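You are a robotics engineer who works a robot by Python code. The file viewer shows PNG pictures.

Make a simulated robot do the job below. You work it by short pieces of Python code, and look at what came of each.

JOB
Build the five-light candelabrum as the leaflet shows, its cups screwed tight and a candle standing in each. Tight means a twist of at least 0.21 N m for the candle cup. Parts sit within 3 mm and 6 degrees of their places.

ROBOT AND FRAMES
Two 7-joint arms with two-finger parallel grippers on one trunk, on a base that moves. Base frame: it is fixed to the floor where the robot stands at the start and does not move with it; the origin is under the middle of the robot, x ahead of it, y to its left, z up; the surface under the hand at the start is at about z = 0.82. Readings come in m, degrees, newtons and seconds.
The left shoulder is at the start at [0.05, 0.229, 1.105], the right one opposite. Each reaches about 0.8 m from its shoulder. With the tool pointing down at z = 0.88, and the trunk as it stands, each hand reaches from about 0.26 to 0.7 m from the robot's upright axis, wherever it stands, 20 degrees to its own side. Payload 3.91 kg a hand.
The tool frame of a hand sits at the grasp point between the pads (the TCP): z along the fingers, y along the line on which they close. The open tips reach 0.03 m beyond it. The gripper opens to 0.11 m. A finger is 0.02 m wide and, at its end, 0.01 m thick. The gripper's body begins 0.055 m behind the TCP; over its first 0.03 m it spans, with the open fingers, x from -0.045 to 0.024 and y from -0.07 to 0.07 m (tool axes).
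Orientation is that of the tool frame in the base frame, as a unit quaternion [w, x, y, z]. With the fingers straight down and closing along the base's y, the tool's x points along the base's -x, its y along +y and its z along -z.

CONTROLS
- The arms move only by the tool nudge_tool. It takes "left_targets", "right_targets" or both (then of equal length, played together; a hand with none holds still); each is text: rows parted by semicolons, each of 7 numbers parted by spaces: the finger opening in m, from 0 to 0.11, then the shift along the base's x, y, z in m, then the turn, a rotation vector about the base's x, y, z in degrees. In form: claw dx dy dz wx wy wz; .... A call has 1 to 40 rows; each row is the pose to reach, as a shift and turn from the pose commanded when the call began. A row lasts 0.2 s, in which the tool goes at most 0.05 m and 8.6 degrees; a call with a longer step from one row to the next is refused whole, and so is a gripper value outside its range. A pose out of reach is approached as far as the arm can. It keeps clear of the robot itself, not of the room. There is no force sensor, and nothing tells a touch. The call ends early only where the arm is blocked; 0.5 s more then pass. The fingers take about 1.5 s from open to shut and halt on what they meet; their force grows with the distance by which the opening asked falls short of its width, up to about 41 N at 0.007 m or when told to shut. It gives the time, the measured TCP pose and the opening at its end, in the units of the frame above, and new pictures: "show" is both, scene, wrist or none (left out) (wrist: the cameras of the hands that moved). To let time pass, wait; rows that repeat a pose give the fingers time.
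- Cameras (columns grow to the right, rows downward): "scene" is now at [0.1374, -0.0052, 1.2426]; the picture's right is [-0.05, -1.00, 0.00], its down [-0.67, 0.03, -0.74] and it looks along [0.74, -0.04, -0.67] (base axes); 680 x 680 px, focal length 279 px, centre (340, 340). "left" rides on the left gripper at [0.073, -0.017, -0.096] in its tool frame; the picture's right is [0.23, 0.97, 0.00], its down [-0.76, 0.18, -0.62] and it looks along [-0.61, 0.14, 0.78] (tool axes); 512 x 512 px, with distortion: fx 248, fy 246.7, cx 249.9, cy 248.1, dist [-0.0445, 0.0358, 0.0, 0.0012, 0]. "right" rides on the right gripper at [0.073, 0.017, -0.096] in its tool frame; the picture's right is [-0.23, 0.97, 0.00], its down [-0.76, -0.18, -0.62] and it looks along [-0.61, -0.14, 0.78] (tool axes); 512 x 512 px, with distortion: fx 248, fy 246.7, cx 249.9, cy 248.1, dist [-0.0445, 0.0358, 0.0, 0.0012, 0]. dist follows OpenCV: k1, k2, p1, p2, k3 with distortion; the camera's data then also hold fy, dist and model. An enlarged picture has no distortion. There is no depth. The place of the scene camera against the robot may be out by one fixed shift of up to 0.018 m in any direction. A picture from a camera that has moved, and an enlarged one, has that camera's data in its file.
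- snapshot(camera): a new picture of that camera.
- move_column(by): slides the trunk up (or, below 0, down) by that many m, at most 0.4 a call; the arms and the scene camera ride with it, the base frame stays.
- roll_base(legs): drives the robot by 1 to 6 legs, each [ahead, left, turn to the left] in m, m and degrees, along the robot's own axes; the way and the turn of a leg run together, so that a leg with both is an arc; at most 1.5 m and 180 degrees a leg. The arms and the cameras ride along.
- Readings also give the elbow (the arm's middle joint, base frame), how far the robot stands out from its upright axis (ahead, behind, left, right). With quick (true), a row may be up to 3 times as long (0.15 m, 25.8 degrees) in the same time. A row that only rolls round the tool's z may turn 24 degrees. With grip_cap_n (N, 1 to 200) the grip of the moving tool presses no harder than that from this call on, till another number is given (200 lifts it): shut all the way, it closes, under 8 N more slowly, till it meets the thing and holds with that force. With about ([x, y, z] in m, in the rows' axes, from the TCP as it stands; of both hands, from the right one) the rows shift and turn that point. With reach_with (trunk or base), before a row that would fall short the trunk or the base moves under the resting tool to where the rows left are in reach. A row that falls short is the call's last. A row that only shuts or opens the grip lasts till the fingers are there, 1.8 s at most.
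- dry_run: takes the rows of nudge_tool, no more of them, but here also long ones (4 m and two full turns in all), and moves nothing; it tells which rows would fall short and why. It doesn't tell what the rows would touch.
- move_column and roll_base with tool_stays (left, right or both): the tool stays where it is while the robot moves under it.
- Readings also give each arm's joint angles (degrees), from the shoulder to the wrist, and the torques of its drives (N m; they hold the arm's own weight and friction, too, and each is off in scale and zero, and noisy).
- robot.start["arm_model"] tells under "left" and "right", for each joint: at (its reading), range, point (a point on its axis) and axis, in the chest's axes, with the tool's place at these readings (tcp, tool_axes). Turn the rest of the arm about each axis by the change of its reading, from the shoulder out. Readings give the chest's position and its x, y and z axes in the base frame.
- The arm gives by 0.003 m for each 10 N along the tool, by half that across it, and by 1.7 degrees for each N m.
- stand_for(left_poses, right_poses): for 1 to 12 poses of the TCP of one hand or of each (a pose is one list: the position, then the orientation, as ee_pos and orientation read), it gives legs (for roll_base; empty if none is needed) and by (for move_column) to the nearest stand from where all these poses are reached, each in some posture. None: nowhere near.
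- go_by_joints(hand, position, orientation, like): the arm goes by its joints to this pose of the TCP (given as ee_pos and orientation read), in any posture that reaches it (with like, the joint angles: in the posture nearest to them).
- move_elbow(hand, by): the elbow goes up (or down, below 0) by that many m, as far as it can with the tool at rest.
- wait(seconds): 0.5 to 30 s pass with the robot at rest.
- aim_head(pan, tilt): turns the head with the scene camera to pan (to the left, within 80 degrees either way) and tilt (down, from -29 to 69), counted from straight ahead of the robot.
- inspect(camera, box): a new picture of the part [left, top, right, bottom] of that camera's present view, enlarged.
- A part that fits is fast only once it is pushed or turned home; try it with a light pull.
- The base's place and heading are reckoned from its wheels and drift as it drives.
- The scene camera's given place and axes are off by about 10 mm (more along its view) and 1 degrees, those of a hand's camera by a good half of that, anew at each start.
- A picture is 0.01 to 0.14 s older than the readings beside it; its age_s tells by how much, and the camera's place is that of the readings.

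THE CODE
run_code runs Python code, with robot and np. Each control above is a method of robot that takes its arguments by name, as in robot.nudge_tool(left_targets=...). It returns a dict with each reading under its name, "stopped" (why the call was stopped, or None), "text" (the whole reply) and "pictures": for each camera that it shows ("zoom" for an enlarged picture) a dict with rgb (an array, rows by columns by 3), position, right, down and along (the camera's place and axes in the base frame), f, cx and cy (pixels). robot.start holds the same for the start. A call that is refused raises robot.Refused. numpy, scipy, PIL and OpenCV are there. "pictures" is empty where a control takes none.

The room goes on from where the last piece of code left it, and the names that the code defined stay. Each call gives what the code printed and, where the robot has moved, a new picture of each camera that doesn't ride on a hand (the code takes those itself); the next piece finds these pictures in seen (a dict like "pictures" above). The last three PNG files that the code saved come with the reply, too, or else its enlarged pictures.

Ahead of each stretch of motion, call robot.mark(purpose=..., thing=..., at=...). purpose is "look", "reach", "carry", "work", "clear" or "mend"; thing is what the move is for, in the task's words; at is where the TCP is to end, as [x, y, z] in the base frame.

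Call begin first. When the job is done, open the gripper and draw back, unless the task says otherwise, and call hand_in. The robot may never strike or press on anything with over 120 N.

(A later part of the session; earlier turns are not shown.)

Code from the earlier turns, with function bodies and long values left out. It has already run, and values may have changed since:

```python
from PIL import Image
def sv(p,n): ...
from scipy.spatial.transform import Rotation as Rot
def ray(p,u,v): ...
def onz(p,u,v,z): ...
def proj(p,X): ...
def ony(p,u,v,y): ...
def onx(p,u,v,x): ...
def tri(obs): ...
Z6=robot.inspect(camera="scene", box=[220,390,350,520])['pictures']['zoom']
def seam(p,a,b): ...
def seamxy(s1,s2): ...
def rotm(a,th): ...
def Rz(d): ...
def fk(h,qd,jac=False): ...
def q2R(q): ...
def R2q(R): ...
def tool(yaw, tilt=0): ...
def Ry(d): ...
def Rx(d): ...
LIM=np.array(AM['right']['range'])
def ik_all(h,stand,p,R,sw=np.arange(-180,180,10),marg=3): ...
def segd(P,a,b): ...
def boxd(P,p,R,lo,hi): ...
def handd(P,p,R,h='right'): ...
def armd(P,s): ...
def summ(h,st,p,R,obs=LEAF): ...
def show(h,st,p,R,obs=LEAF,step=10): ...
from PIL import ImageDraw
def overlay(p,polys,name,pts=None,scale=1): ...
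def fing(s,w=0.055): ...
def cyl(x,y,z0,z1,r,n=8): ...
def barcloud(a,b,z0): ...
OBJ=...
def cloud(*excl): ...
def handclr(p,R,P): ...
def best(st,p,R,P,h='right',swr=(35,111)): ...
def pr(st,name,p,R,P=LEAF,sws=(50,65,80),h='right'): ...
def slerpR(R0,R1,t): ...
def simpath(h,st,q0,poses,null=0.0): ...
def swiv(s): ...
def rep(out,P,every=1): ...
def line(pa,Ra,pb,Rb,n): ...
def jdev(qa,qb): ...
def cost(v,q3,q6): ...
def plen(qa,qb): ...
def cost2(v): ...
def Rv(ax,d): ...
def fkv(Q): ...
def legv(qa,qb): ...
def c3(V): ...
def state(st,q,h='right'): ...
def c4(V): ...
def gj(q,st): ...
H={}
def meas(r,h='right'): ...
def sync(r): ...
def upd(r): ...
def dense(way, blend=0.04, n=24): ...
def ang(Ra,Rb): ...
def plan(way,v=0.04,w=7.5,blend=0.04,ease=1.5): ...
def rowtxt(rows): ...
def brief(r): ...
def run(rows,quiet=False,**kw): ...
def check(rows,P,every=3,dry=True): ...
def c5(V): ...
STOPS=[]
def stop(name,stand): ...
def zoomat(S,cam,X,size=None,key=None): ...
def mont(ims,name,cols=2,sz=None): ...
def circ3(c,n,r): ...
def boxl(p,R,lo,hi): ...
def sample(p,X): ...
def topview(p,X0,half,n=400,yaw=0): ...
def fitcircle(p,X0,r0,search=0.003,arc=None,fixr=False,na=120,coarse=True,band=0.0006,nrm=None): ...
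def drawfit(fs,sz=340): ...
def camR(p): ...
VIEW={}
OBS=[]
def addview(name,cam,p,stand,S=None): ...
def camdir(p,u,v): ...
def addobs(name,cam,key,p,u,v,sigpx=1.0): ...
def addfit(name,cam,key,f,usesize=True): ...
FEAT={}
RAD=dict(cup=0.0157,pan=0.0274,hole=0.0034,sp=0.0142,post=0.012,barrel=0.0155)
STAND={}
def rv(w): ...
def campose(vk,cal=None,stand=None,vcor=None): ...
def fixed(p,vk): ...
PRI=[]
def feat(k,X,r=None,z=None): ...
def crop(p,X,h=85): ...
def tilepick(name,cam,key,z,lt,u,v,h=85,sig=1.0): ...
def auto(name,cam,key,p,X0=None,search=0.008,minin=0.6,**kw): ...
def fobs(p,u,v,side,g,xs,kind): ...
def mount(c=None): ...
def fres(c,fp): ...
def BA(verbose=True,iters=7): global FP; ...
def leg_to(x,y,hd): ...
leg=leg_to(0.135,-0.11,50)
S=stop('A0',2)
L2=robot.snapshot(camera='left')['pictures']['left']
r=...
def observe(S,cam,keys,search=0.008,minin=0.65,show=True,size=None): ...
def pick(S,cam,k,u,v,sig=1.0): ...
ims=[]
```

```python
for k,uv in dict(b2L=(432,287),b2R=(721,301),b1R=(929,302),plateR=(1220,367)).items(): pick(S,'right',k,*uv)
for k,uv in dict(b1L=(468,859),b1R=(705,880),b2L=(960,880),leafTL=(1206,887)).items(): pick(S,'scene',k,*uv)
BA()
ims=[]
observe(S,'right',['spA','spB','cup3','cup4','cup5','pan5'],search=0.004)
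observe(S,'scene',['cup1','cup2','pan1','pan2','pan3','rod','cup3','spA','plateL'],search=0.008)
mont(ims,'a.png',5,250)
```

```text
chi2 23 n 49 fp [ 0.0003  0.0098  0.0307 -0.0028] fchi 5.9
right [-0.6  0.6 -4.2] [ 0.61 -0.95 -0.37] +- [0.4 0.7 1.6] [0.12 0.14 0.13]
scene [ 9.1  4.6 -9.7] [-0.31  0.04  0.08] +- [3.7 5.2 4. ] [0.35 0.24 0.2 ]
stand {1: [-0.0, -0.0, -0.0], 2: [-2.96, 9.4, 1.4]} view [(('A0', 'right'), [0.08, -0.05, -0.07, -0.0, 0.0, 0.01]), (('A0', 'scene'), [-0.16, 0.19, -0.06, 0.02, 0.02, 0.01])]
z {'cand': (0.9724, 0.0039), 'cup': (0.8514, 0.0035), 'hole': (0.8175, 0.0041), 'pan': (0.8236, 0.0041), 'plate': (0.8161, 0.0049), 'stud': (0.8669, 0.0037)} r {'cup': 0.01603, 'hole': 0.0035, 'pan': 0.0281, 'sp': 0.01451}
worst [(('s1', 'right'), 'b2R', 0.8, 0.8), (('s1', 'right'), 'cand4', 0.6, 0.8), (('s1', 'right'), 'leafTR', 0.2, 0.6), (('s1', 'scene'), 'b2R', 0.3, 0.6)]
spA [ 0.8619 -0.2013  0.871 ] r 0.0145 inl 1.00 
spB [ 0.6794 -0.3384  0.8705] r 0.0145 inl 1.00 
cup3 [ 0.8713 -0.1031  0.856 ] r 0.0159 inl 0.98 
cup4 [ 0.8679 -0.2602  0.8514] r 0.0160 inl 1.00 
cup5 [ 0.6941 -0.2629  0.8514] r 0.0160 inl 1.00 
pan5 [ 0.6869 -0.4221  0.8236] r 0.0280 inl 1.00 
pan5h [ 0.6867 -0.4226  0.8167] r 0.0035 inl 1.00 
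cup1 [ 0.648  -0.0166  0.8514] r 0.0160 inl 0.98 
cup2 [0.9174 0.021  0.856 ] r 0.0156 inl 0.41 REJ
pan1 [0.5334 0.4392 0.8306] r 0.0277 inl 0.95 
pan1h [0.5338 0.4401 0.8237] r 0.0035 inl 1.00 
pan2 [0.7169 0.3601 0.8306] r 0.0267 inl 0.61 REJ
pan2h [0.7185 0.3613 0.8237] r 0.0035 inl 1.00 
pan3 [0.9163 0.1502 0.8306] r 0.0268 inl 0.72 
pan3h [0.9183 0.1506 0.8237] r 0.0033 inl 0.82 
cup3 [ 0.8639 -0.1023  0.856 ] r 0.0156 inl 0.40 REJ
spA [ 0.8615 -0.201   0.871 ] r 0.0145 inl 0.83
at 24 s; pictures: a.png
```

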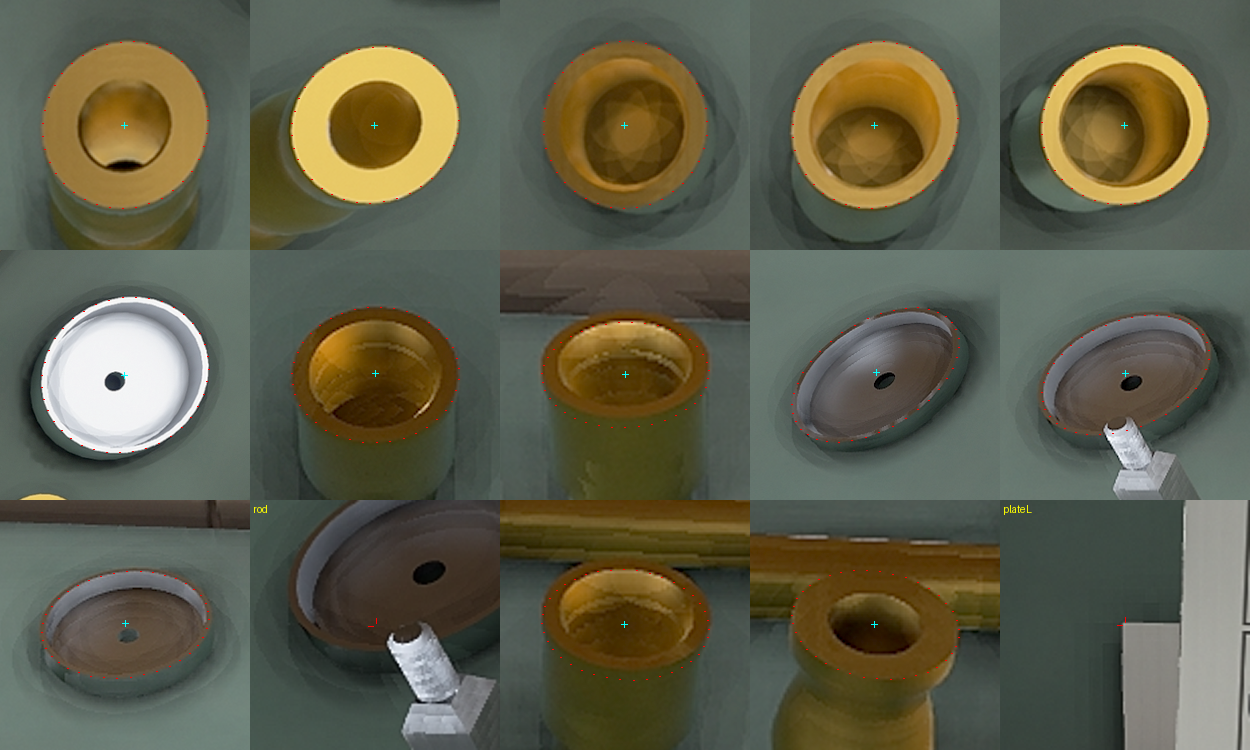

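```python
pick(S,'scene','rod',404,634);pick(S,'scene','plateL',1123,623)
OBS[:]=[o for o in OBS if not(o['key'] in('pan1','pan2','pan3') and o['view'][1]=='scene')]
BA()
for k in FEAT: print(k,FEAT[k]['X'],FEAT[k].get('sd'))
CUR=[2]
def toodo(X,R=None,stand=None):
    s=STAND[CUR[0] if stand is None else stand];B=Rz(np.degrees(s[2]));o=np.array([0.55,0.1,0])
    Y=o+(np.array(X,float)-o-[s[0],s[1],0])@B
    return Y if R is None else (Y,B.T@R)
def tomap(X,R=None,stand=None):
    s=STAND[CUR[0] if stand is None else stand];B=Rz(np.degrees(s[2]));o=np.array([0.55,0.1,0])
    Y=o+(np.array(X,float)-o)@B.T+[s[0],s[1],0]
    return Y if R is None else (Y,B@R)
```

```text
chi2 26 n 58 fp [ 0.0003  0.0098  0.0307 -0.0027] fchi 5.9
right [-0.6  0.7 -4.2] [ 0.63 -0.92 -0.39] +- [0.4 0.7 1.6] [0.12 0.13 0.13]
scene [ 10.    4.7 -10.2] [-0.31 -0.01  0.08] +- [3.3 4.  3.1] [0.25 0.22 0.18]
stand {1: [0.0, -0.0, 0.0], 2: [-3.09, 9.7, 1.36]} view [(('A0', 'right'), [0.09, -0.04, 0.0, -0.01, 0.0, 0.02]), (('A0', 'scene'), [-0.18, 0.16, 0.14, 0.01, 0.02, 0.0])]
z {'cand': (0.9727, 0.0038), 'cup': (0.8519, 0.0033), 'hole': (0.8185, 0.0038), 'pan': (0.8244, 0.0038), 'plate': (0.8174, 0.0042), 'stud': (0.867, 0.0034)} r {'cup': 0.01602, 'hole': 0.00349, 'pan': 0.02805, 'sp': 0.0145}
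worst [(('s1', 'scene'), 'b2R', 0.5, 0.9), (('s1', 'right'), 'b2R', 0.8, 0.8), (('s1', 'right'), 'cand4', 0.6, 0.8), (('s1', 'right'), 'b1R', 0.4, 0.6)]
cup1 [ 0.6473 -0.0169  0.8519] [0.0015 0.0016 0.0033]
cup2 [0.921 0.022 0.856] None
cup3 [ 0.8717 -0.1032  0.8519] [0.0019 0.0012 0.0033]
cup4 [ 0.8674 -0.2603  0.8519] [0.0019 0.0011 0.0033]
cup5 [ 0.6937 -0.2629  0.8519] [0.0012 0.0009 0.0033]
pan1 [0.5383 0.4358 0.8306] [0.0094 0.0144 0.0126]
pan1h [0.5362 0.4448 0.8185] [0.003  0.0041 0.0038]
pan2 [0.7208 0.3567 0.8306] [0.0108 0.0126 0.0126]
pan2h [0.7227 0.3651 0.8185] [0.0029 0.0036 0.0038]
pan3 [0.9189 0.1469 0.8306] [0.0128 0.009  0.0126]
pan3h [0.9244 0.1522 0.8185] [0.0031 0.0025 0.0038]
pan4 [ 0.7701 -0.1564  0.8244] [0.002  0.0012 0.0038]
pan4h [ 0.7699 -0.1563  0.8185] [0.002  0.0012 0.0038]
pan5 [ 0.6865 -0.4219  0.8244] [0.0013 0.0014 0.0038]
pan5h [ 0.6865 -0.4219  0.8185] [0.0013 0.0014 0.0038]
spA [ 0.8615 -0.2016  0.8709] [0.0018 0.001  0.0033]
spB [ 0.6791 -0.3384  0.871 ] [0.0011 0.0009 0.0032]
rod [0.5306 0.208  1.0383] [0.0027 0.0026 0.0031]
b1L [0.7491 0.2612 0.867 ] [0.0022 0.0029 0.0034]
b1R [ 0.8095 -0.0327  0.867 ] [0.0017 0.0014 0.0034]
b2L [ 0.9344 -0.0631  0.867 ] [0.0023 0.0014 0.0034]
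b2R [ 0.9301 -0.2538  0.867 ] [0.0023 0.0012 0.0034]
leafTR [ 0.5762 -0.5033  1.0744] [0.0008 0.0014 0.0024]
leafTL [ 0.5691 -0.0793  1.0795] [0.0021 0.0019 0.0029]
plateL [ 0.609  -0.0786  0.8174] [0.0018 0.0015 0.0042]
plateR [ 0.617  -0.4994  0.8174] [0.0012 0.002  0.0042]
cand1 [ 0.7728 -0.2659  0.9727] [0.004  0.003  0.0038]
cand2 [ 0.7777 -0.3306  0.9727] [0.0026 0.0011 0.0038]
cand3 [ 0.7773 -0.39    0.9727] [0.0026 0.0013 0.0038]
cand4 [ 0.7758 -0.4493  0.9727] [0.002  0.0015 0.0038]
cand5 [ 0.7751 -0.5086  0.9727] [0.0021 0.002  0.0038]
at 24 s; pictures: none, as the robot has not moved
```

```python
ZT=0.8165
def rebuild():
    X=lambda k:FEAT[k]['X']
    a,b=X('leafTL'),X('leafTR')
    OBJ['leaf']=np.array([(a+(b-a)*u)*(t)+(1-t)*np.array([0.42,(a+(b-a)*u)[1],ZT]) for u in np.linspace(0,1,30) for t in np.linspace(0,1,20)])
    for k in list(OBJ):
        if k in FEAT and k in TABLE:
            Xk=X(k+'h') if k+'h' in FEAT else X(k)
            OBJ[k]=cyl(Xk[0],Xk[1],ZT,X(k)[2] if not k.startswith('pan') else ZT+.008,RAD[FEAT[k]['r']] if FEAT[k]['r'] else .011,12)
    if 'bar1' in TABLE: OBJ['bar1']=barcloud(X('b1L')[:2],X('b1R')[:2],ZT)
    if 'bar2' in TABLE: OBJ['bar2']=barcloud(X('b2L')[:2],X('b2R')[:2],ZT)
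    OBJ['rod']=cyl(*X('rod')[:2],0.85,X('rod')[2],0.006,4);OBJ['foot']=cyl(*X('rod')[:2],ZT,0.845,0.1,24)
TABLE=set(OBJ)-{'leaf','rod','foot'}
OBJ['barrel']=cyl(.505,-.553,ZT,.857,.021)
rebuild()
def cloud(*excl): return toodo(np.vstack([v for k,v in OBJ.items() if k not in excl]))
def handd(P,p,R,h='right',g=None):
    g=H['g'] if g is None else g
    d=[boxd(P,p,R,[-.027,-.064,-.10],[.027,.064,-.055]),boxd(P,p,R,[-.047,-.025,-.095],[0,.025,-.055]),boxd(P,p,R,[0.03,.017-.025,-.125],[.098,.017+.025,-.078]),segd(P,p-0.135*R[:,2],p-0.19*R[:,2])-0.05]
    for s in (-1,1):
        y=sorted([s*g/2,s*(g/2+.0105)]); d.append(boxd(P,p,R,[-.01,y[0],0],[.01,y[1],.031]))
        y=sorted([s*g/2,s*(g/2+.02)]); d.append(boxd(P,p,R,[-.012,y[0],-.055],[.012,y[1],.008]))
    return min(d)
def armd(P,s): return min(segd(P,s['S'],s['E'])-0.06,segd(P,s['E'],s['W'])-0.05)
def handclr(p,R,P,g=None):
    lowest=min((p+R@np.array(c))[2] for c in [[-.047,.025,-.055],[-.047,-.025,-.055],[.098,.045,-.075],[.098,-.01,-.075],[.098,0,-.125]])-ZT
    return min(handd(P,np.array(p),R,g=g),lowest)
def check(rows,P,every=3,dry=True):
    o=simpath('right',H['st'],H['q'],[(p,R) for p,R,g in rows])
    A=[armd(P,s) for s in o];B=[handclr(s['p'],s['R'],P,g[2]) for s,g in zip(o,rows)]
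    for i,s in enumerate(o):
        if i%every==0 or i==len(o)-1: print(i,s['p'].round(3),s['q'].round().astype(int).tolist(),'E',s['E'].round(2),'sw %d arm %.3f hand %.3f err %.3f'%(swiv(s),A[i],B[i],s['err']))
    print('min arm %.3f (row %d) hand %.3f (row %d)'%(min(A),np.argmin(A),min(B),np.argmin(B)))
    if dry: print(robot.dry_run(right_targets=rowtxt(rows[:40]))['text'])
    return o
G=toodo([*FEAT['spA']['X'][:2],0.8445]); P=cloud('spA')
for yaw in (-45,-40,-35,-30,-25):
    R=tool(yaw,50); print(yaw,round(handclr(G-0.018*R[:,2],R,P,0.044),4),round(handclr(G-0.018*R[:,2]+[0,0,.02],R,P,0.044),4))
RA=tool(-35,50); pA=G-0.018*RA[:,2]; pre=pA-0.035*RA[:,2]+[0,0,0.035]
rows=plan([(pre+[0,0.01,0.10],RA,0.046),(pre,RA,0.046)]); o=check(rows,P,2)
o=simpath('right',H['st'],o[-1]['q'],line(pre,RA,pA,RA,4)); rep(o,P)
```

```text
-45 0.0155 0.0177
-40 0.0135 0.0158
-35 0.0122 0.0142
-30 0.0115 0.0129
-25 0.011 0.012
0 [ 0.787 -0.111  1.218] [130, 56, -127, 93, 76, -98, -73] E [ 0.58 -0.31  1.38] sw 73 arm 0.221 hand 0.216 err 0.000
2 [ 0.8   -0.136  1.148] [124, 61, -131, 98, 65, -92, -69] E [ 0.58 -0.33  1.35] sw 71 arm 0.201 hand 0.175 err 0.000
4 [ 0.813 -0.163  1.075] [114, 64, -133, 99, 53, -84, -63] E [ 0.58 -0.33  1.32] sw 67 arm 0.137 hand 0.107 err 0.000
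6 [ 0.823 -0.185  1.001] [102, 63, -135, 94, 44, -77, -56] E [ 0.59 -0.32  1.29] sw 61 arm 0.089 hand 0.059 err 0.000
8 [ 0.824 -0.194  0.926] [90, 58, -135, 86, 40, -69, -48] E [ 0.6  -0.3   1.26] sw 53 arm 0.060 hand 0.039 err 0.000
9 [ 0.824 -0.195  0.914] [88, 57, -135, 84, 40, -68, -47] E [ 0.6  -0.29  1.25] sw 52 arm 0.056 hand 0.036 err 0.000
min arm 0.056 (row 9) hand 0.036 (row 9)
every row is in reach
0 [ 0.829 -0.199  0.899] [85, 55, -135, 81, 40, -66, -46] E [ 0.6  -0.29  1.24] sw 50 arm 0.054 hand 0.033 err 0.000
1 [ 0.835 -0.203  0.885] [83, 54, -135, 77, 40, -63, -45] E [ 0.6  -0.28  1.24] sw 48 arm 0.052 hand 0.028 err 0.000
2 [ 0.84  -0.207  0.87 ] [80, 52, -135, 73, 41, -61, -45] E [ 0.6  -0.27  1.23] sw 46 arm 0.049 hand 0.015 err 0.000
3 [ 0.846 -0.211  0.856] [78, 51, -135, 69, 41, -58, -45] E [ 0.6  -0.26  1.22] sw 44 arm 0.045 hand 0.011 err 0.000
at 24 s; pictures: scene
```

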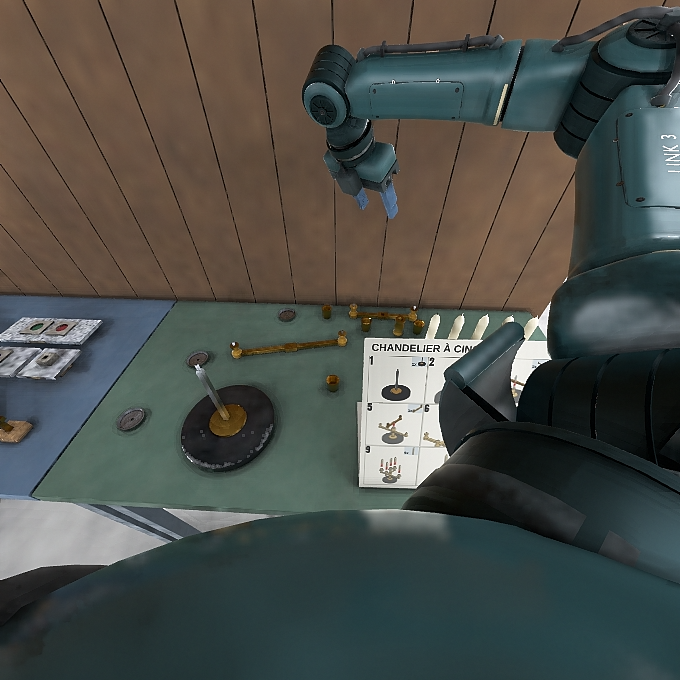

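```python
RA=tool(-38,50); pA=G-0.018*RA[:,2]; pre=pA-0.03*RA[:,2]+[0,0,0.03]
robot.mark(purpose="reach",thing="first spacer",at=pA.tolist())
rows=plan([(pre+[0,0.01,0.10],RA,0.046),(pre,RA,0.046)],v=0.035,ease=2); r=run(rows)
S=stop('preA',2); sv(S['right'],'b.png')
ims=[]
observe(S,'right',['spA','cup3','cup4','b2L','b2R','cand1'],search=0.003)
mont(ims,'a.png',5,250)
```

```text
t 27.0 p [ 0.8277 -0.1973  0.9063] err mm [-0.4 -1.3  0.9] deg 0.29 g 0.046 q [78.7, 57.6, -122.5, 80.3, 38.7, -71.4, -49.7] E [0.5968, -0.2977, 1.2323] tau [11.61, 2.27, 4.06, -0.79, -0.64, -0.46, 0.01] stop None
spA [ 0.863  -0.2029  0.8709] r 0.0146 inl 1.00 
cup3 [ 0.8729 -0.1036  0.8519] r 0.0163 inl 0.57 REJ
cup4 [ 0.8689 -0.2621  0.8519] r 0.0161 inl 1.00 
cand1 out
at 27 s; pictures: scene, b.png, a.png
```

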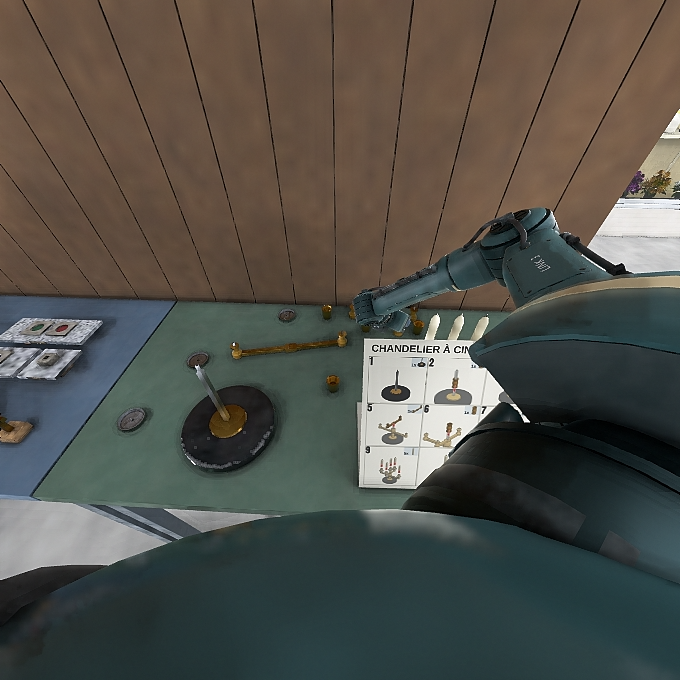

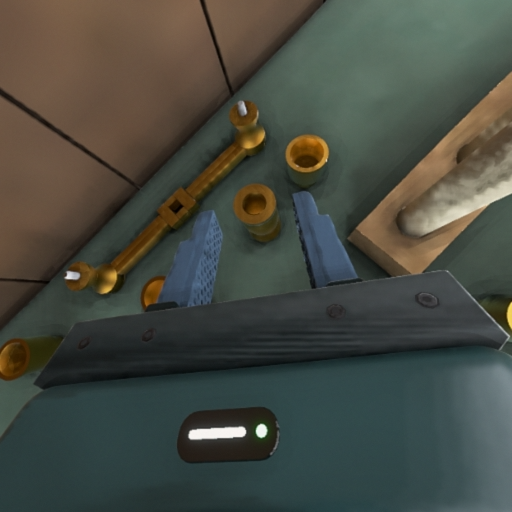

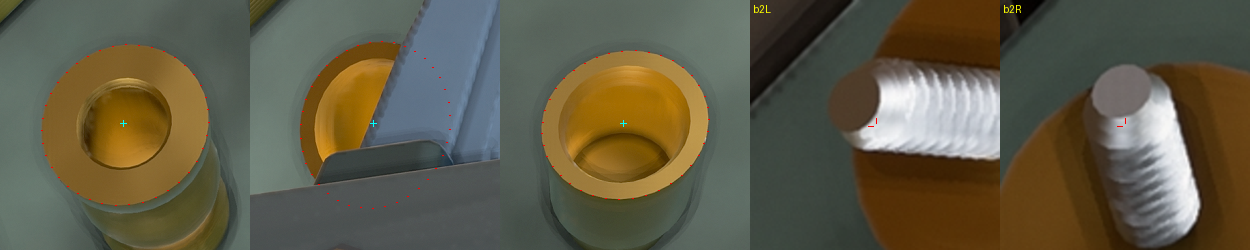

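```python
pick(S,'right','b2L',854,100,2);pick(S,'right','b2R',1121,91,2)
ims=[];observe(S,'right',['cup2'],search=0.01);mont(ims,'a.png',5,250)
BA(); rebuild(); print(FEAT['spA'],FEAT['cup2'])
def simpath(h,st,q0,poses,par=None):
    par=PAR if par is None else par
    x,y,hd,cz=st;B=Rz(hd);C=np.array([x,y,cz]);q=np.array(q0,float);out=[]
    mid=LIM.mean(1);half=(LIM[:,1]-LIM[:,0])/2
    for p,R in poses:
        pl=B.T@(np.array(p)-C);Rl=B.T@R
        for it in range(30):
            t,Rt,P,J=fk(h,q,True)
            e=np.r_[pl-t,Rot.from_matrix(Rl@Rt.T).as_rotvec()]
            if np.linalg.norm(e)<2e-4 and it>0: break
            u=(q-mid)/half
            w=1/(1+ (np.abs(u)>0.93)*((np.abs(u)-0.93)/0.015)**2)
            dq=w*(J.T@np.linalg.solve((J*w)@J.T+1e-5*np.eye(6),e))
            s=min(1,0.03/(np.abs(dq).max()+1e-12)); dq=np.degrees(dq*s)
            if it==0:
                n=np.linalg.svd(J)[2][-1]; gr=-np.sign(u)*np.maximum(0,np.abs(u)-par[1])**par[2]
                dq=dq+np.clip(par[0]*(n@gr),-par[3],par[3])*n
            q=np.clip(q+dq,LIM[:,0],LIM[:,1])
        t,Rt,P=fk(h,q)
        out.append(dict(q=q.copy(),S=C+B@P[1],E=C+B@P[3],W=C+B@P[5],p=C+B@t,R=B@Rt,err=np.linalg.norm(pl-t)))
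    return out
HIST=[(STOPS[-2]['st'],STOPS[-2]['q'],[(p,R) for p,R,g in rows],H['q'].copy())]
for par in [(0,0,1,9),(2,0,1,9),(3,0,3,9),(20,0.7,1,9),(50,0.8,1,9),(100,0.8,1,9)]:
    print(par,simpath('right',*HIST[0][:3],par)[-1]['q'].round(1))
print(armd(cloud('spA'),state(H['st'],H['q'])))
```

```text
cup2 [0.9248 0.0189 0.856 ] r 0.0159 inl 0.88 
chi2 30 n 63 fp [ 0.0004  0.0098  0.0301 -0.0025] fchi 5.3
right [-0.8  1.2 -5. ] [ 0.67 -0.87 -0.4 ] +- [0.3 0.6 1.5] [0.1  0.1  0.12]
scene [10.6  3.8 -9.9] [-0.26  0.01  0.13] +- [3.  3.5 2.8] [0.23 0.21 0.17]
stand {1: [0.0, 0.0, 0.0], 2: [-3.88, 10.11, 1.34]} view [(('A0', 'scene'), [0.07, 0.17, 0.16, 0.01, 0.02, 0.01]), (('preA', 'right'), [-0.31, 0.28, -0.22, -0.01, 0.03, 0.01])]
z {'cand': (0.9743, 0.0033), 'cup': (0.8543, 0.0018), 'hole': (0.8213, 0.002), 'pan': (0.8272, 0.002), 'plate': (0.8203, 0.0024), 'stud': (0.8695, 0.0017)} r {'cup': 0.01598, 'hole': 0.00348, 'pan': 0.02796, 'sp': 0.01446}
worst [(('s1', 'right'), 'b2R', 0.9, 0.9), (('A0', 'right'), 'b2R', 0.3, 0.8), (('s1', 'right'), 'cand4', 0.6, 0.8), (('s1', 'right'), 'b1R', 0.6, 0.8)]
{'X': array([ 0.8605, -0.2018,  0.8733]), 'r': 'sp', 'z': None, 'sd': array([0.001 , 0.001 , 0.0018])} {'X': array([0.9245, 0.0218, 0.8543]), 'r': 'cup', 'z': 'cup', 'sd': array([0.0015, 0.0016, 0.0018])}
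(0, 0, 1, 9) [  89.    52.6 -140.2   80.3   45.4  -66.1  -43.5]
(2, 0, 1, 9) [  83.7   55.7 -130.5   80.3   41.4  -69.3  -47.2]
(3, 0, 3, 9) [  83.9   55.6 -130.8   80.3   41.6  -69.2  -47. ]
(20, 0.7, 1, 9) [  80.3   57.1 -124.8   80.3   39.3  -70.8  -49.1]
(50, 0.8, 1, 9) [  79.8   57.4 -123.9   80.3   39.   -71.1  -49.4]
(100, 0.8, 1, 9) [  77.1   58.3 -119.6   80.3   37.4  -72.2  -50.9]
0.051598945083888806
at 27 s; pictures: a.png
```

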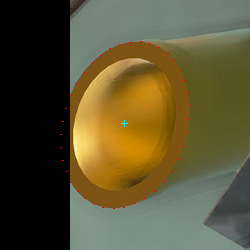

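```python
PAR=(25,0.7,1,9); ZT=0.8195; rebuild()
def actual(S):
    pos,R=campose((S['name'],'right')); t,M=mount(); Rt=R@M.T
    return pos-Rt@t,Rt
def anchor(S):
    # re-label the commanded pose with the best estimate of where the hand really is (odometry frame)
    p,R=toodo(*actual(S)); print('anchor shift mm',((p-H['p'])*1000).round(1),'deg %.2f'%ang(R,H['R'])); H['p'],H['R']=p,R
anchor(S)
G=toodo([*FEAT['spA']['X'][:2],FEAT['spA']['X'][2]-0.027]); pA=G-0.017*RA[:,2]
rows=plan([(pA-0.012*RA[:,2]+[0,0,.004],RA,0.046),(pA,RA,0.046)],v=0.02,blend=0.01); check(rows,cloud('spA'),dry=False)
r=run(rows)
def grip(g,cap=None):
    kw={} if cap is None else dict(grip_cap_n=cap)
    return run([(H['p'],H['R'],g)],**kw)
r=grip(0.0,30)
S=stop('gripA',2); sv(S['right'],'b.png')
ims=[]
addview(S['name'],'right',S['right'],2,S)
zA=zoomat({'right':fixed(S['right'],('gripA','right')),'z':{}},'right',FEAT['spA']['X']-[0,0,.015],size=170); sv(zA,'a.png')
```

```text
anchor shift mm [-1.  -1.2  0.9] deg 0.25
0 [ 0.829 -0.198  0.902] [77, 58, -121, 80, 38, -71, -50] E [ 0.6  -0.3   1.23] sw 59 arm 0.049 hand 0.037 err 0.000
3 [ 0.844 -0.209  0.861] [68, 54, -116, 69, 36, -65, -51] E [ 0.59 -0.28  1.2 ] sw 57 arm 0.035 hand 0.013 err 0.000
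4 [ 0.847 -0.211  0.857] [67, 54, -115, 67, 36, -64, -51] E [ 0.59 -0.28  1.19] sw 58 arm 0.033 hand 0.012 err 0.000
min arm 0.033 (row 4) hand 0.012 (row 4)
t 28.5 p [ 0.8473 -0.2102  0.8559] err mm [ 0.6  0.9 -1.3] deg 0.43 g 0.046 q [70.8, 52.2, -122.0, 67.0, 38.4, -62.6, -48.6] E [0.596, -0.2758, 1.2005] tau [10.95, 2.36, 3.3, -1.68, -0.64, -0.42, 0.09] stop None
t 29.9 p [ 0.8474 -0.2102  0.856 ] err mm [ 0.7  0.9 -1.2] deg 0.42 g 0.0283 q [70.7, 52.2, -121.9, 67.0, 38.3, -62.6, -48.6] E [0.596, -0.2758, 1.2005] tau [11.46, 2.73, 3.31, -1.61, -0.48, -0.5, 0.03] stop None
at 30 s; pictures: scene, b.png, a.png
```

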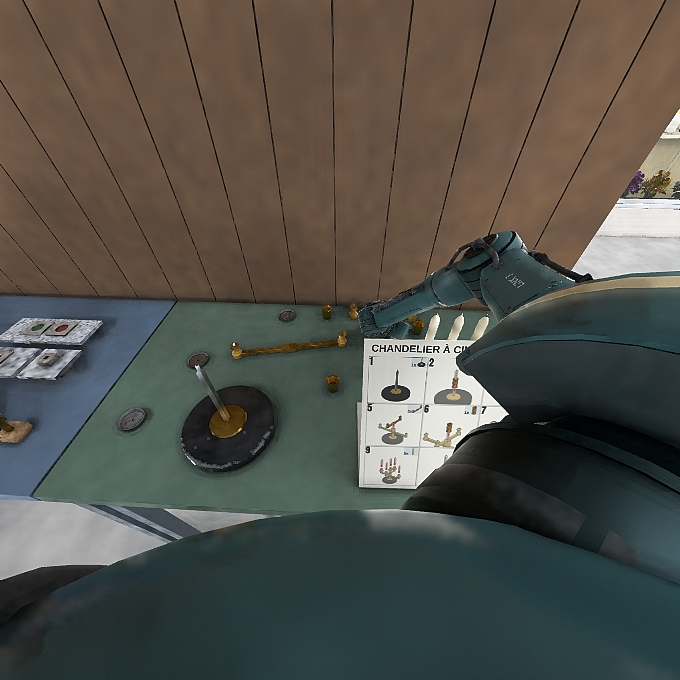

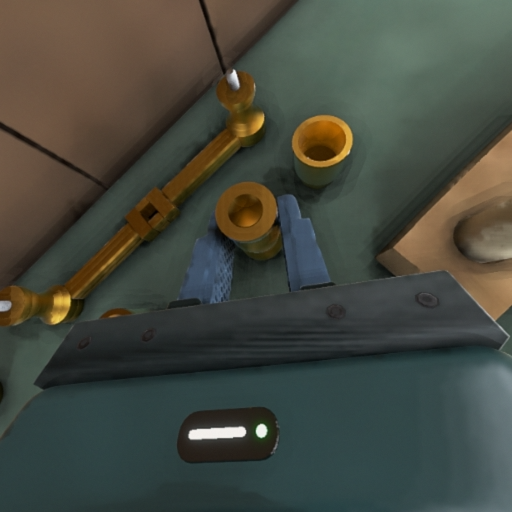

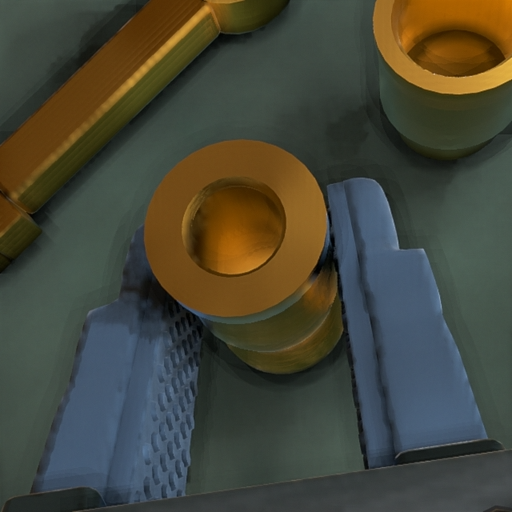

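```python
ims=[];observe(S,'right',['cup4','b2R'],search=0.003)
def heldfit(S,r0,Xtool,search=0.004,size=None,nrm=None,**kw):
    # circle on the held part; returns its centre in the tool frame (depth from the known radius)
    t,M=mount(); p=dict(S['right']); Rt=S['R']
    def pose(p):
        q=dict(p); q['position']=Rt@t; q['right'],q['down'],q['along']=(Rt@M).T; return q
    X=Rt@np.array(Xtool); pf=pose(p); d=np.linalg.norm(X-pf['position'])
    z=zoomat({'right':pf,'z':{}},'right',X,size=size or max(86,2.5*(r0+search)*248/d)); zf=pose(z)
    f=fitcircle(zf,X,r0,search=search,nrm=None if nrm is None else Rt@nrm,**kw); ims.append(drawfit(f,250))
    c=zf['position']+(f['c']-zf['position'])*r0/f['r']
    print('held: on plane',Rt.T@f['c'],'by size',Rt.T@c,'r %.5f inl %.2f'%(f['r'],f['inl']))
    return Rt.T@c,Rt.T@f['c'],zf
topA=RA.T@(toodo(FEAT['spA']['X'])-H['p']); print(topA)
hA=heldfit(S,RAD['sp'],topA); mont(ims,'a.png',5,250)
rod=toodo(FEAT['rod']['X']); print(rod)
for yaw in (0,30,60):
    Rh=tool(yaw,50); fwd=Rz(yaw)@[1,0,0]
    hov=rod+[0,0,0.012+0.054]-Rh@hA[0]-0.03*fwd
    rows=plan([(H['p']+[-0.01,0.008,0.07],RA),(H['p']+[-0.07,0.12,0.2],slerpR(RA,Rh,0.3)),(hov,Rh)],v=0.04,ease=2,blend=0.08)
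    print('yaw',yaw);o=check(rows,cloud('spA'),4,dry=False)
    lo=rod*[1,1,0]+[0,0,0.86+0.054]-Rh@hA[0]
    o=simpath('right',H['st'],o[-1]['q'],line(hov+0.03*fwd,Rh,lo,Rh,8)); rep(o,cloud('spA','rod'),8)
```

```text
cup4 [ 0.8668 -0.26    0.8543] r 0.0159 inl 1.00 
[ 0.0207 -0.     -0.0004]
held: on plane [ 0.0212 -0.      0.0002] by size [ 0.0213  0.     -0.0001] r 0.01450 inl 0.93
[0.5367 0.1971 1.0404]
yaw 0
0 [ 0.845 -0.21   0.866] [71, 54, -120, 69, 38, -65, -50] E [ 0.6  -0.28  1.2 ] sw 55 arm 0.040 hand 0.025 err 0.000
4 [ 0.809 -0.152  0.987] [83, 63, -112, 95, 36, -84, -59] E [ 0.59 -0.32  1.25] sw 72 arm 0.065 hand 0.073 err 0.000
8 [ 0.733 -0.047  1.062] [89, 55, -107, 110, 40, -100, -60] E [ 0.61 -0.28  1.27] sw 80 arm 0.080 hand 0.062 err 0.000
12 [0.626 0.062 1.075] [90, 35, -106, 114, 47, -110, -50] E [ 0.61 -0.17  1.27] sw 80 arm 0.113 hand 0.085 err 0.000
16 [0.519 0.171 1.087] [95, 9, -107, 105, 57, -110, -44] E [ 0.56 -0.04  1.3 ] sw 75 arm 0.160 hand 0.022 err 0.000
18 [0.493 0.197 1.09 ] [97, 3, -108, 101, 60, -108, -44] E [ 0.54 -0.01  1.31] sw 72 arm 0.177 hand 0.030 err 0.000
min arm 0.040 (row 0) hand 0.022 (row 16)
0 [0.523 0.197 1.066] [96, 5, -113, 99, 57, -103, -45] E [ 0.55 -0.02  1.3 ] sw 70 arm 0.169 hand 0.213 err 0.000
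7 [0.523 0.197 0.898] [77, -2, -125, 81, 45, -91, -39] E [ 0.52 -0.    1.2 ] sw 70 arm 0.095 hand 0.053 err 0.000
yaw 30
0 [ 0.845 -0.21   0.867] [71, 54, -120, 70, 38, -65, -50] E [ 0.6  -0.28  1.2 ] sw 55 arm 0.040 hand 0.025 err 0.000
4 [ 0.807 -0.148  0.991] [84, 65, -112, 98, 34, -82, -61] E [ 0.59 -0.33  1.25] sw 72 arm 0.061 hand 0.066 err 0.000
8 [ 0.725 -0.042  1.063] [90, 61, -107, 117, 34, -92, -68] E [ 0.6  -0.31  1.27] sw 80 arm 0.071 hand 0.059 err 0.000
12 [0.612 0.067 1.077] [90, 43, -106, 126, 35, -98, -65] E [ 0.61 -0.21  1.27] sw 82 arm 0.104 hand 0.084 err 0.000
16 [0.506 0.169 1.089] [91, 22, -105, 123, 38, -98, -66] E [ 0.59 -0.1   1.28] sw 81 arm 0.137 hand 0.028 err 0.000
17 [0.499 0.175 1.09 ] [92, 21, -105, 122, 38, -97, -66] E [ 0.59 -0.09  1.28] sw 81 arm 0.140 hand 0.031 err 0.000
min arm 0.040 (row 0) hand 0.025 (row 0)
0 [0.525 0.19  1.066] [91, 21, -108, 116, 35, -91, -68] E [ 0.59 -0.1   1.27] sw 79 arm 0.129 hand 0.201 err 0.000
7 [0.525 0.19  0.898] [71, 16, -118, 98, 15, -81, -60] E [ 0.56 -0.08  1.17] sw 81 arm 0.028 hand 0.053 err 0.000
yaw 60
0 [ 0.845 -0.21   0.866] [71, 54, -120, 69, 38, -65, -50] E [ 0.6  -0.28  1.2 ] sw 55 arm 0.040 hand 0.025 err 0.000
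4 [ 0.809 -0.152  0.987] [83, 67, -113, 99, 32, -78, -63] E [ 0.59 -0.34  1.25] sw 71 arm 0.057 hand 0.062 err 0.000
8 [ 0.732 -0.049  1.062] [89, 68, -108, 120, 29, -80, -78] E [ 0.58 -0.35  1.27] sw 80 arm 0.060 hand 0.048 err 0.000
12 [0.623 0.056 1.076] [89, 58, -106, 132, 26, -77, -85] E [ 0.6  -0.29  1.27] sw 82 arm 0.091 hand 0.058 err 0.000
16 [0.521 0.153 1.089] [90, 43, -104, 131, 29, -68, -94] E [ 0.61 -0.21  1.27] sw 83 arm 0.114 hand 0.031 err 0.000
17 [0.515 0.159 1.09 ] [90, 42, -104, 131, 30, -67, -95] E [ 0.61 -0.21  1.27] sw 83 arm 0.115 hand 0.031 err 0.000
min arm 0.040 (row 0) hand 0.025 (row 0)
0 [0.53  0.185 1.066] [87, 39, -105, 123, 27, -63, -96] E [ 0.61 -0.19  1.26] sw 83 arm 0.098 hand 0.164 err 0.000
7 [0.53  0.185 0.898] [64, 33, -109, 105, 1, -54, -87] E [ 0.59 -0.18  1.15] sw 86 arm -0.012 hand 0.053 err 0.000
at 30 s; pictures: a.png
```

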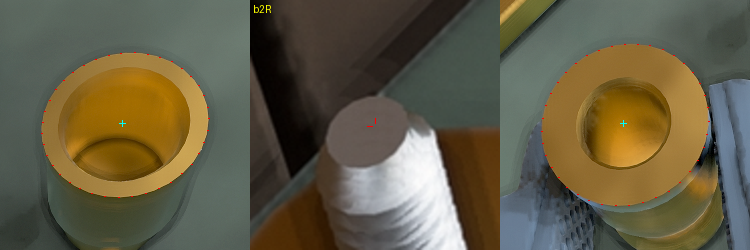

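```python
pick(S,'right','b2R',368,133,2)
Rh=tool(10,50); fwd=Rz(10)@[1,0,0]
hov=rod+[0,0,0.012+0.054]-Rh@hA[0]-0.03*fwd
robot.mark(purpose="carry",thing="first spacer",at=(rod*[1,1,0]+[0,0,0.914]-Rh@hA[0]).tolist())
rows=plan([(H['p']+[-0.005,0.004,0.07],RA),(H['p']+[-0.06,0.11,0.235],slerpR(RA,Rh,0.3)),(hov,Rh)],v=0.04,ease=2.5,blend=0.08)
o=check(rows,cloud('spA'),20); q0_=H['q'].copy()
r=run(rows); HIST.append((H['st'],q0_,[(p,R) for p,R,g in rows],H['q'].copy()))
S=stop('hovA',2); sv(S['right'],'b.png')
ims=[]
observe(S,'right',['rod','b1L','pan2','pan1','cup1'],search=0.005)
hA2=heldfit(S,RAD['sp'],hA[0],search=0.002)
mont(ims,'a.png',5,250)
```

```text
0 [ 0.846 -0.211  0.865] [71, 54, -120, 69, 38, -64, -50] E [ 0.6  -0.28  1.2 ] sw 55 arm 0.040 hand 0.025 err 0.000
19 [0.494 0.189 1.09 ] [96, 8, -107, 109, 52, -106, -50] E [ 0.56 -0.04  1.3 ] sw 75 arm 0.163 hand 0.030 err 0.000
min arm 0.040 (row 0) hand 0.025 (row 0)
every row is in reach
t 34.3 p [0.4946 0.1916 1.0891] err mm [ 0.9  2.1 -0.9] deg 0.36 g 0.0283 q [100.3, 6.6, -111.2, 108.9, 56.2, -101.9, -47.4] E [0.552, -0.0303, 1.3233] tau [13.38, 1.01, 5.56, -1.11, -0.81, -0.55, 0.06] stop None
pan2 [0.7173 0.3624 0.8306] r 0.0273 inl 0.51 REJ
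pan2h [0.7186 0.3641 0.8237] r 0.0035 inl 1.00 
pan1 [0.5336 0.4412 0.8306] r 0.0273 inl 0.58 REJ
pan1h [0.5338 0.4433 0.8237] r 0.0035 inl 1.00 
cup1 [ 0.6451 -0.0155  0.8543] r 0.0159 inl 1.00 
held: on plane [ 0.0213  0.     -0.0001] by size [ 0.0211 -0.      0.0003] r 0.01440 inl 0.90
at 34 s; pictures: scene, b.png, a.png
```

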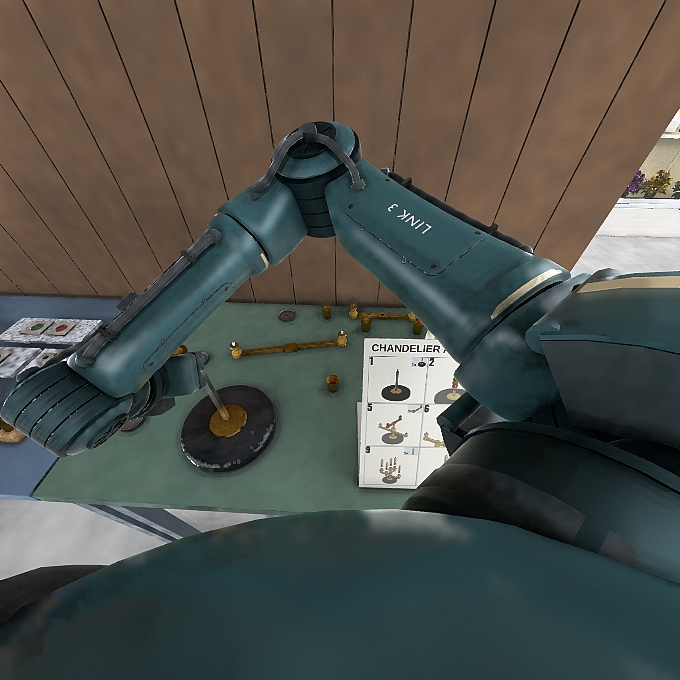

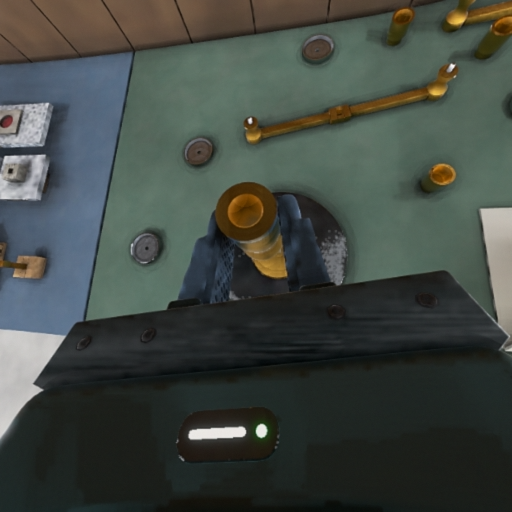

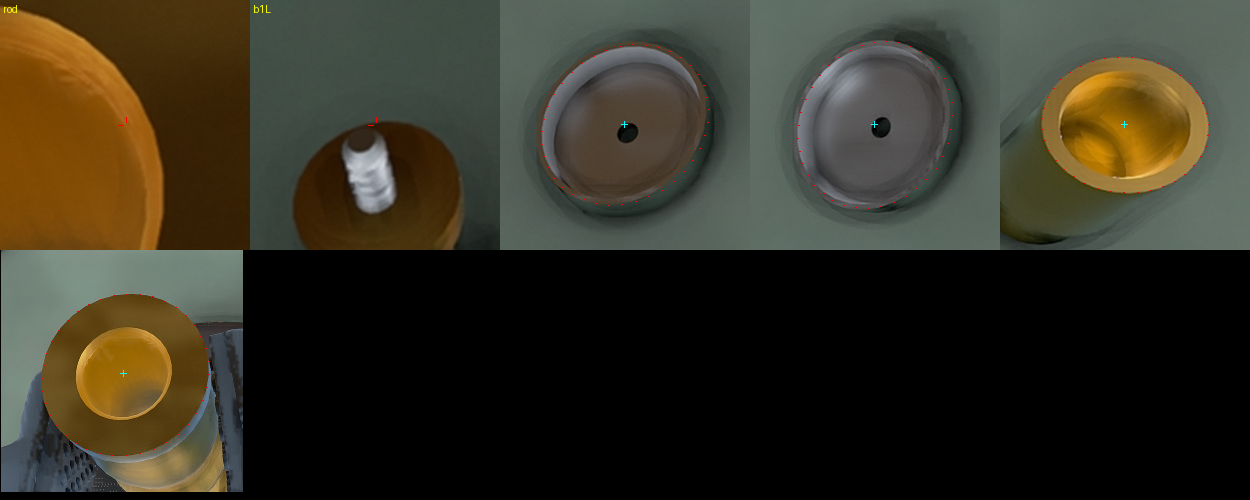

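```python
pick(S,'right','b1L',362,139,1.5)
ims=[]
observe(S,'right',['pan3','cup2','cup3','b1R'],search=0.004)
addview('hovA','scene',S['scene'],2)
zsc=zoomat({'scene':fixed(S['scene'],('hovA','scene')),'z':{}},'scene',FEAT['rod']['X']+[-0.01,0,0.01]); sv(zsc,'b.png')
zft=zoomat({'scene':fixed(S['scene'],('hovA','scene')),'z':{}},'scene',FEAT['rod']['X']*[1,1,0]+[0,0,.85],size=120); sv(zft,'c.png')
mont(ims,'a.png',5,250)
```

```text
pan3 [0.9156 0.1516 0.8306] r 0.0278 inl 0.44 REJ
pan3h [0.9182 0.153  0.8237] r 0.0035 inl 0.84 
cup2 [0.9221 0.0229 0.8543] r 0.0159 inl 1.00 
cup3 [ 0.8681 -0.1013  0.8543] r 0.0159 inl 0.82
at 34 s; pictures: b.png, c.png, a.png
```

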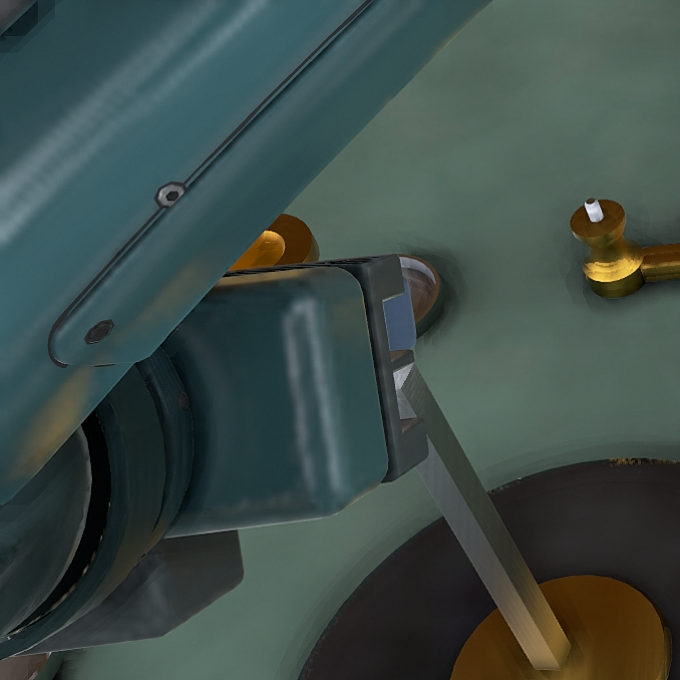

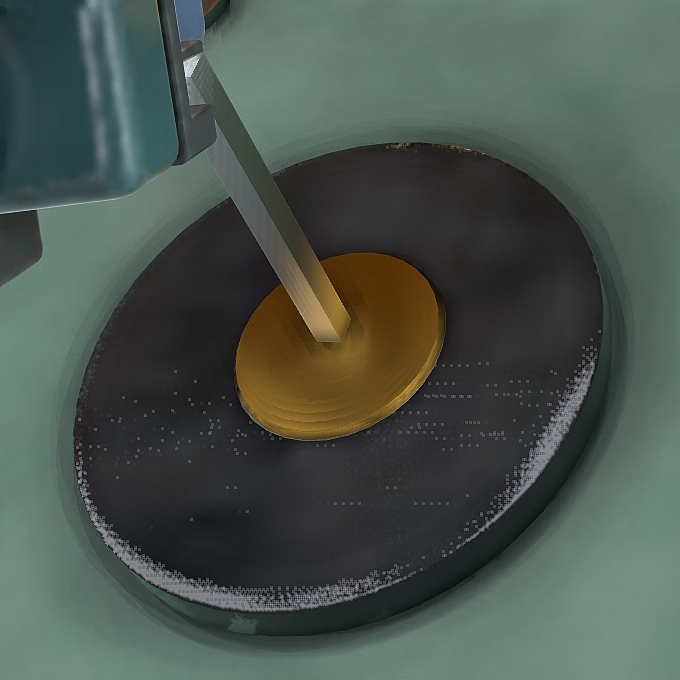

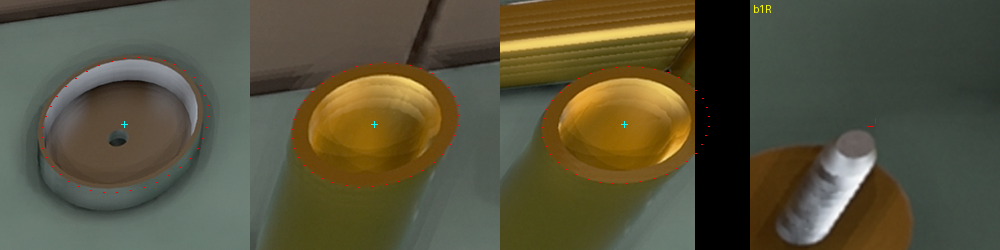

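```python
pick(S,'right','b1R',854,143,1.5)
BA(False)
RAD['collar']=0.04;RAD['disc']=0.1
rx=FEAT['rod']['X']
feat('collar',[*rx[:2],0.851],'collar');feat('disc',[*rx[:2],0.845],'disc')
ims=[]
for nm,z in (('s1',Z6),('hovA',zft)):
    zf=fixed(z,(nm,'scene'))
    f=fitcircle(zf,FEAT['collar']['X'],0.04,search=0.004,band=0.002); print(f['c'],f['r'],f['inl']); ims.append(drawfit(f,500))
    f=fitcircle(zf,FEAT['disc']['X'],0.1,search=0.004,band=0.003); print(f['c'],f['r'],f['inl']); ims.append(drawfit(f,500))
zh=robot.inspect(camera='right',box=[215,175,365,325])['pictures']['zoom']; zhf=fixed(zh,('hovA','right'))
ims.append(overlay(zhf,[circ3(FEAT['collar']['X'],np.array([0,0,1.]),.04),circ3(FEAT['disc']['X'],np.array([0,0,1.]),.1),rx[None]],None))
mont(ims,'a.png',3,500)
print(FEAT['rod'])
```

```text
[0.5276 0.2078 0.851 ] 0.03973270034864779 0.6583333333333333
[0.5277 0.2079 0.845 ] 0.09868987929359646 0.9083333333333333
[0.5281 0.2069 0.851 ] 0.03994153929117439 0.65
[0.528  0.2067 0.845 ] 0.09897141765257707 0.8666666666666667
{'X': array([0.5287, 0.2077, 1.0412]), 'r': None, 'z': None, 'sd': array([0.0016, 0.0012, 0.0021])}
at 34 s; pictures: a.png
```

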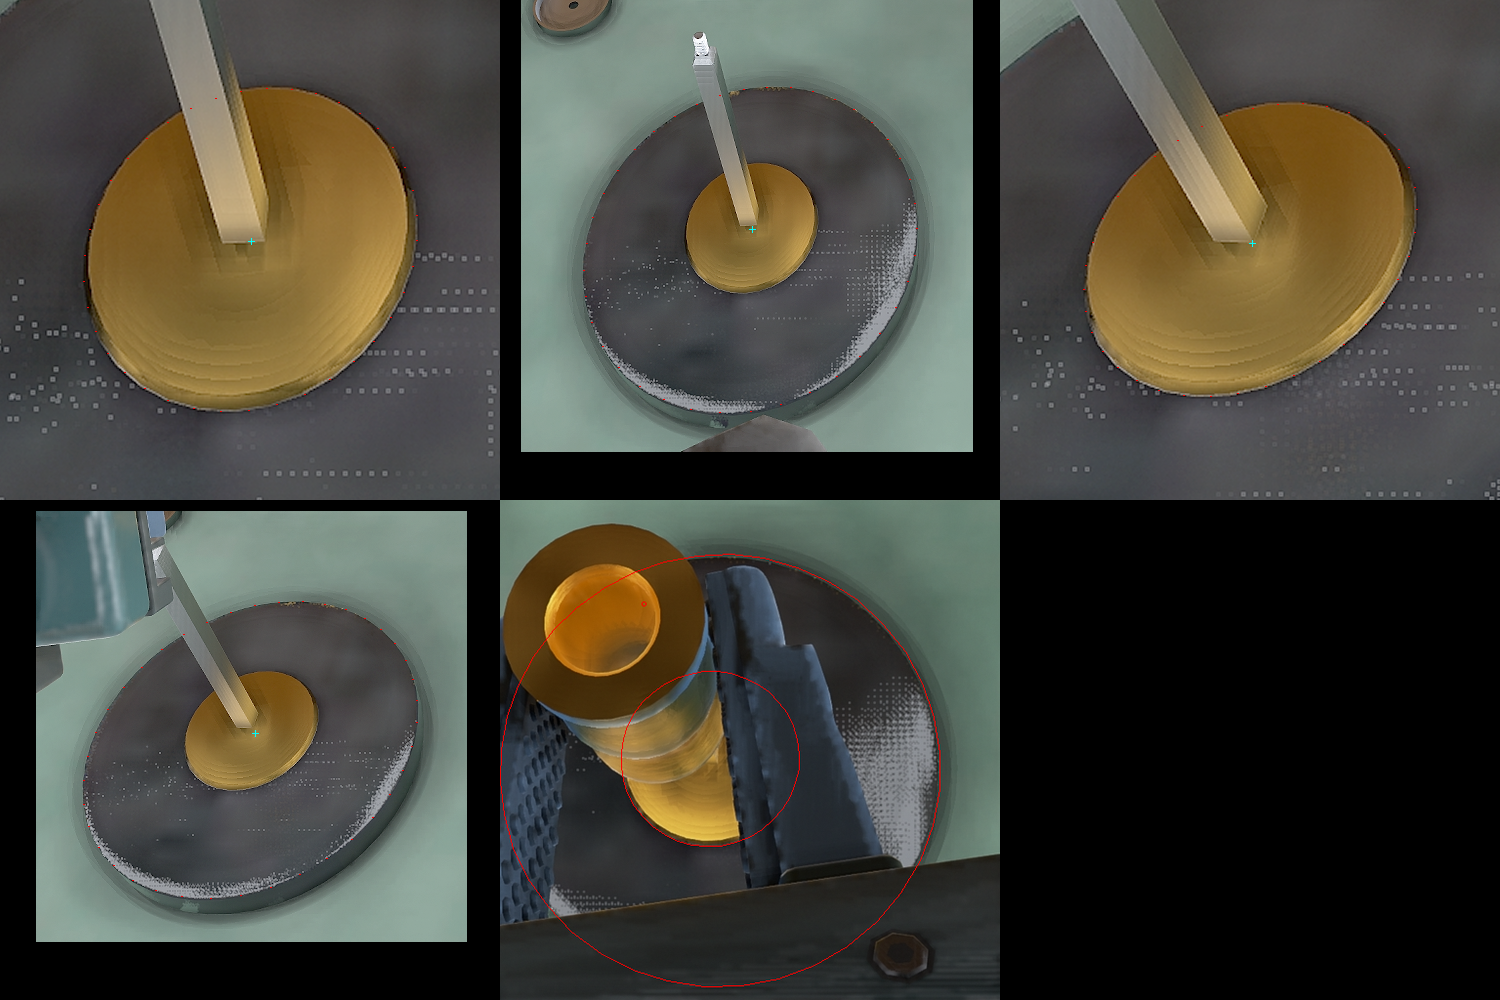

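```python
for nm,z in (('s1',Z6),('A0',zft)):
    zf=fixed(z,(nm,'scene'))
    addfit(nm,'scene','disc',fitcircle(zf,FEAT['disc']['X'],0.0988,search=0.004,band=0.002)); OBS[-1]['sig']*=1.5
RAD['disc']=0.0988
f=fitcircle(zhf,FEAT['disc']['X'],0.0988,search=0.003,arc=(-110,-5),fixr=True,band=0.002,coarse=False); print(f['c'],f['inl']); ims=[drawfit(f,500)]
addfit('hovA','right','disc',f,usesize=False); OBS[-1]['sig']*=2
PRI.append((['rod','disc'],lambda X:(X[0][:2]-X[1][:2])/0.0002))
BA(); print(FEAT['rod'],FEAT['disc'])
zhf=fixed(zh,('hovA','right'))
print('rod foot near corner',onz(zhf,(715-500)*512/500,(762-500)*512/500,0.859))
for nm,z,uvs in (('s1',Z6,[(329,339),(355,339)]),('A0',zft,[(318,342),(340,342),(350,318)])):
    zf=fixed(z,(nm,'scene')); print([ (onz(zf,*uv,0.859)-FEAT['rod']['X'])[:2] for uv in uvs])
mont(ims,'a.png',1,500)
```

```text
[0.5287 0.2084 0.845 ] 0.7333333333333333
chi2 36 n 76 fp [ 0.0005  0.0098  0.0298 -0.002 ] fchi 5.6
right [-0.9  1.6 -5.5] [ 0.7  -0.81 -0.45] +- [0.3 0.6 1.3] [0.08 0.08 0.09]
scene [ 10.    3.7 -12.5] [-0.3  -0.01  0.03] +- [1.5 1.6 1.5] [0.11 0.11 0.1 ]
stand {1: [-0.0, -0.0, 0.0], 2: [-3.93, 10.14, 1.35]} view [(('hovA', 'right'), [0.16, -0.19, 0.12, -0.04, -0.03, 0.0])]
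z {'cand': (0.9743, 0.0032), 'cup': (0.8543, 0.0015), 'hole': (0.8214, 0.0016), 'pan': (0.8273, 0.0017), 'plate': (0.8204, 0.0021), 'stud': (0.8693, 0.0015)} r {'cup': 0.01599, 'disc': 0.09943, 'hole': 0.00349, 'pan': 0.028, 'sp': 0.01448}
worst [(('s1', 'right'), 'b2R', 1.1, 1.1), (('s1', 'right'), 'cand4', 0.6, 0.9), (('s1', 'scene'), 'rod', 0.2, 0.8), (('s1', 'right'), 'leafTR', 0.3, 0.8)]
{'X': array([0.5295, 0.2084, 1.0401]), 'r': None, 'z': None, 'sd': array([0.0013, 0.0011, 0.0017])} {'X': array([0.5295, 0.2084, 0.8409]), 'r': 'disc', 'z': None, 'sd': array([0.0013, 0.001 , 0.002 ])}
rod foot near corner [0.5251 0.204  0.859 ]
[array([-0.0054,  0.005 ]), array([-0.0059, -0.0052])]
[array([-0.0064,  0.0033]), array([-0.006 , -0.0051]), array([ 0.0043, -0.0056])]
at 34 s; pictures: a.png
```

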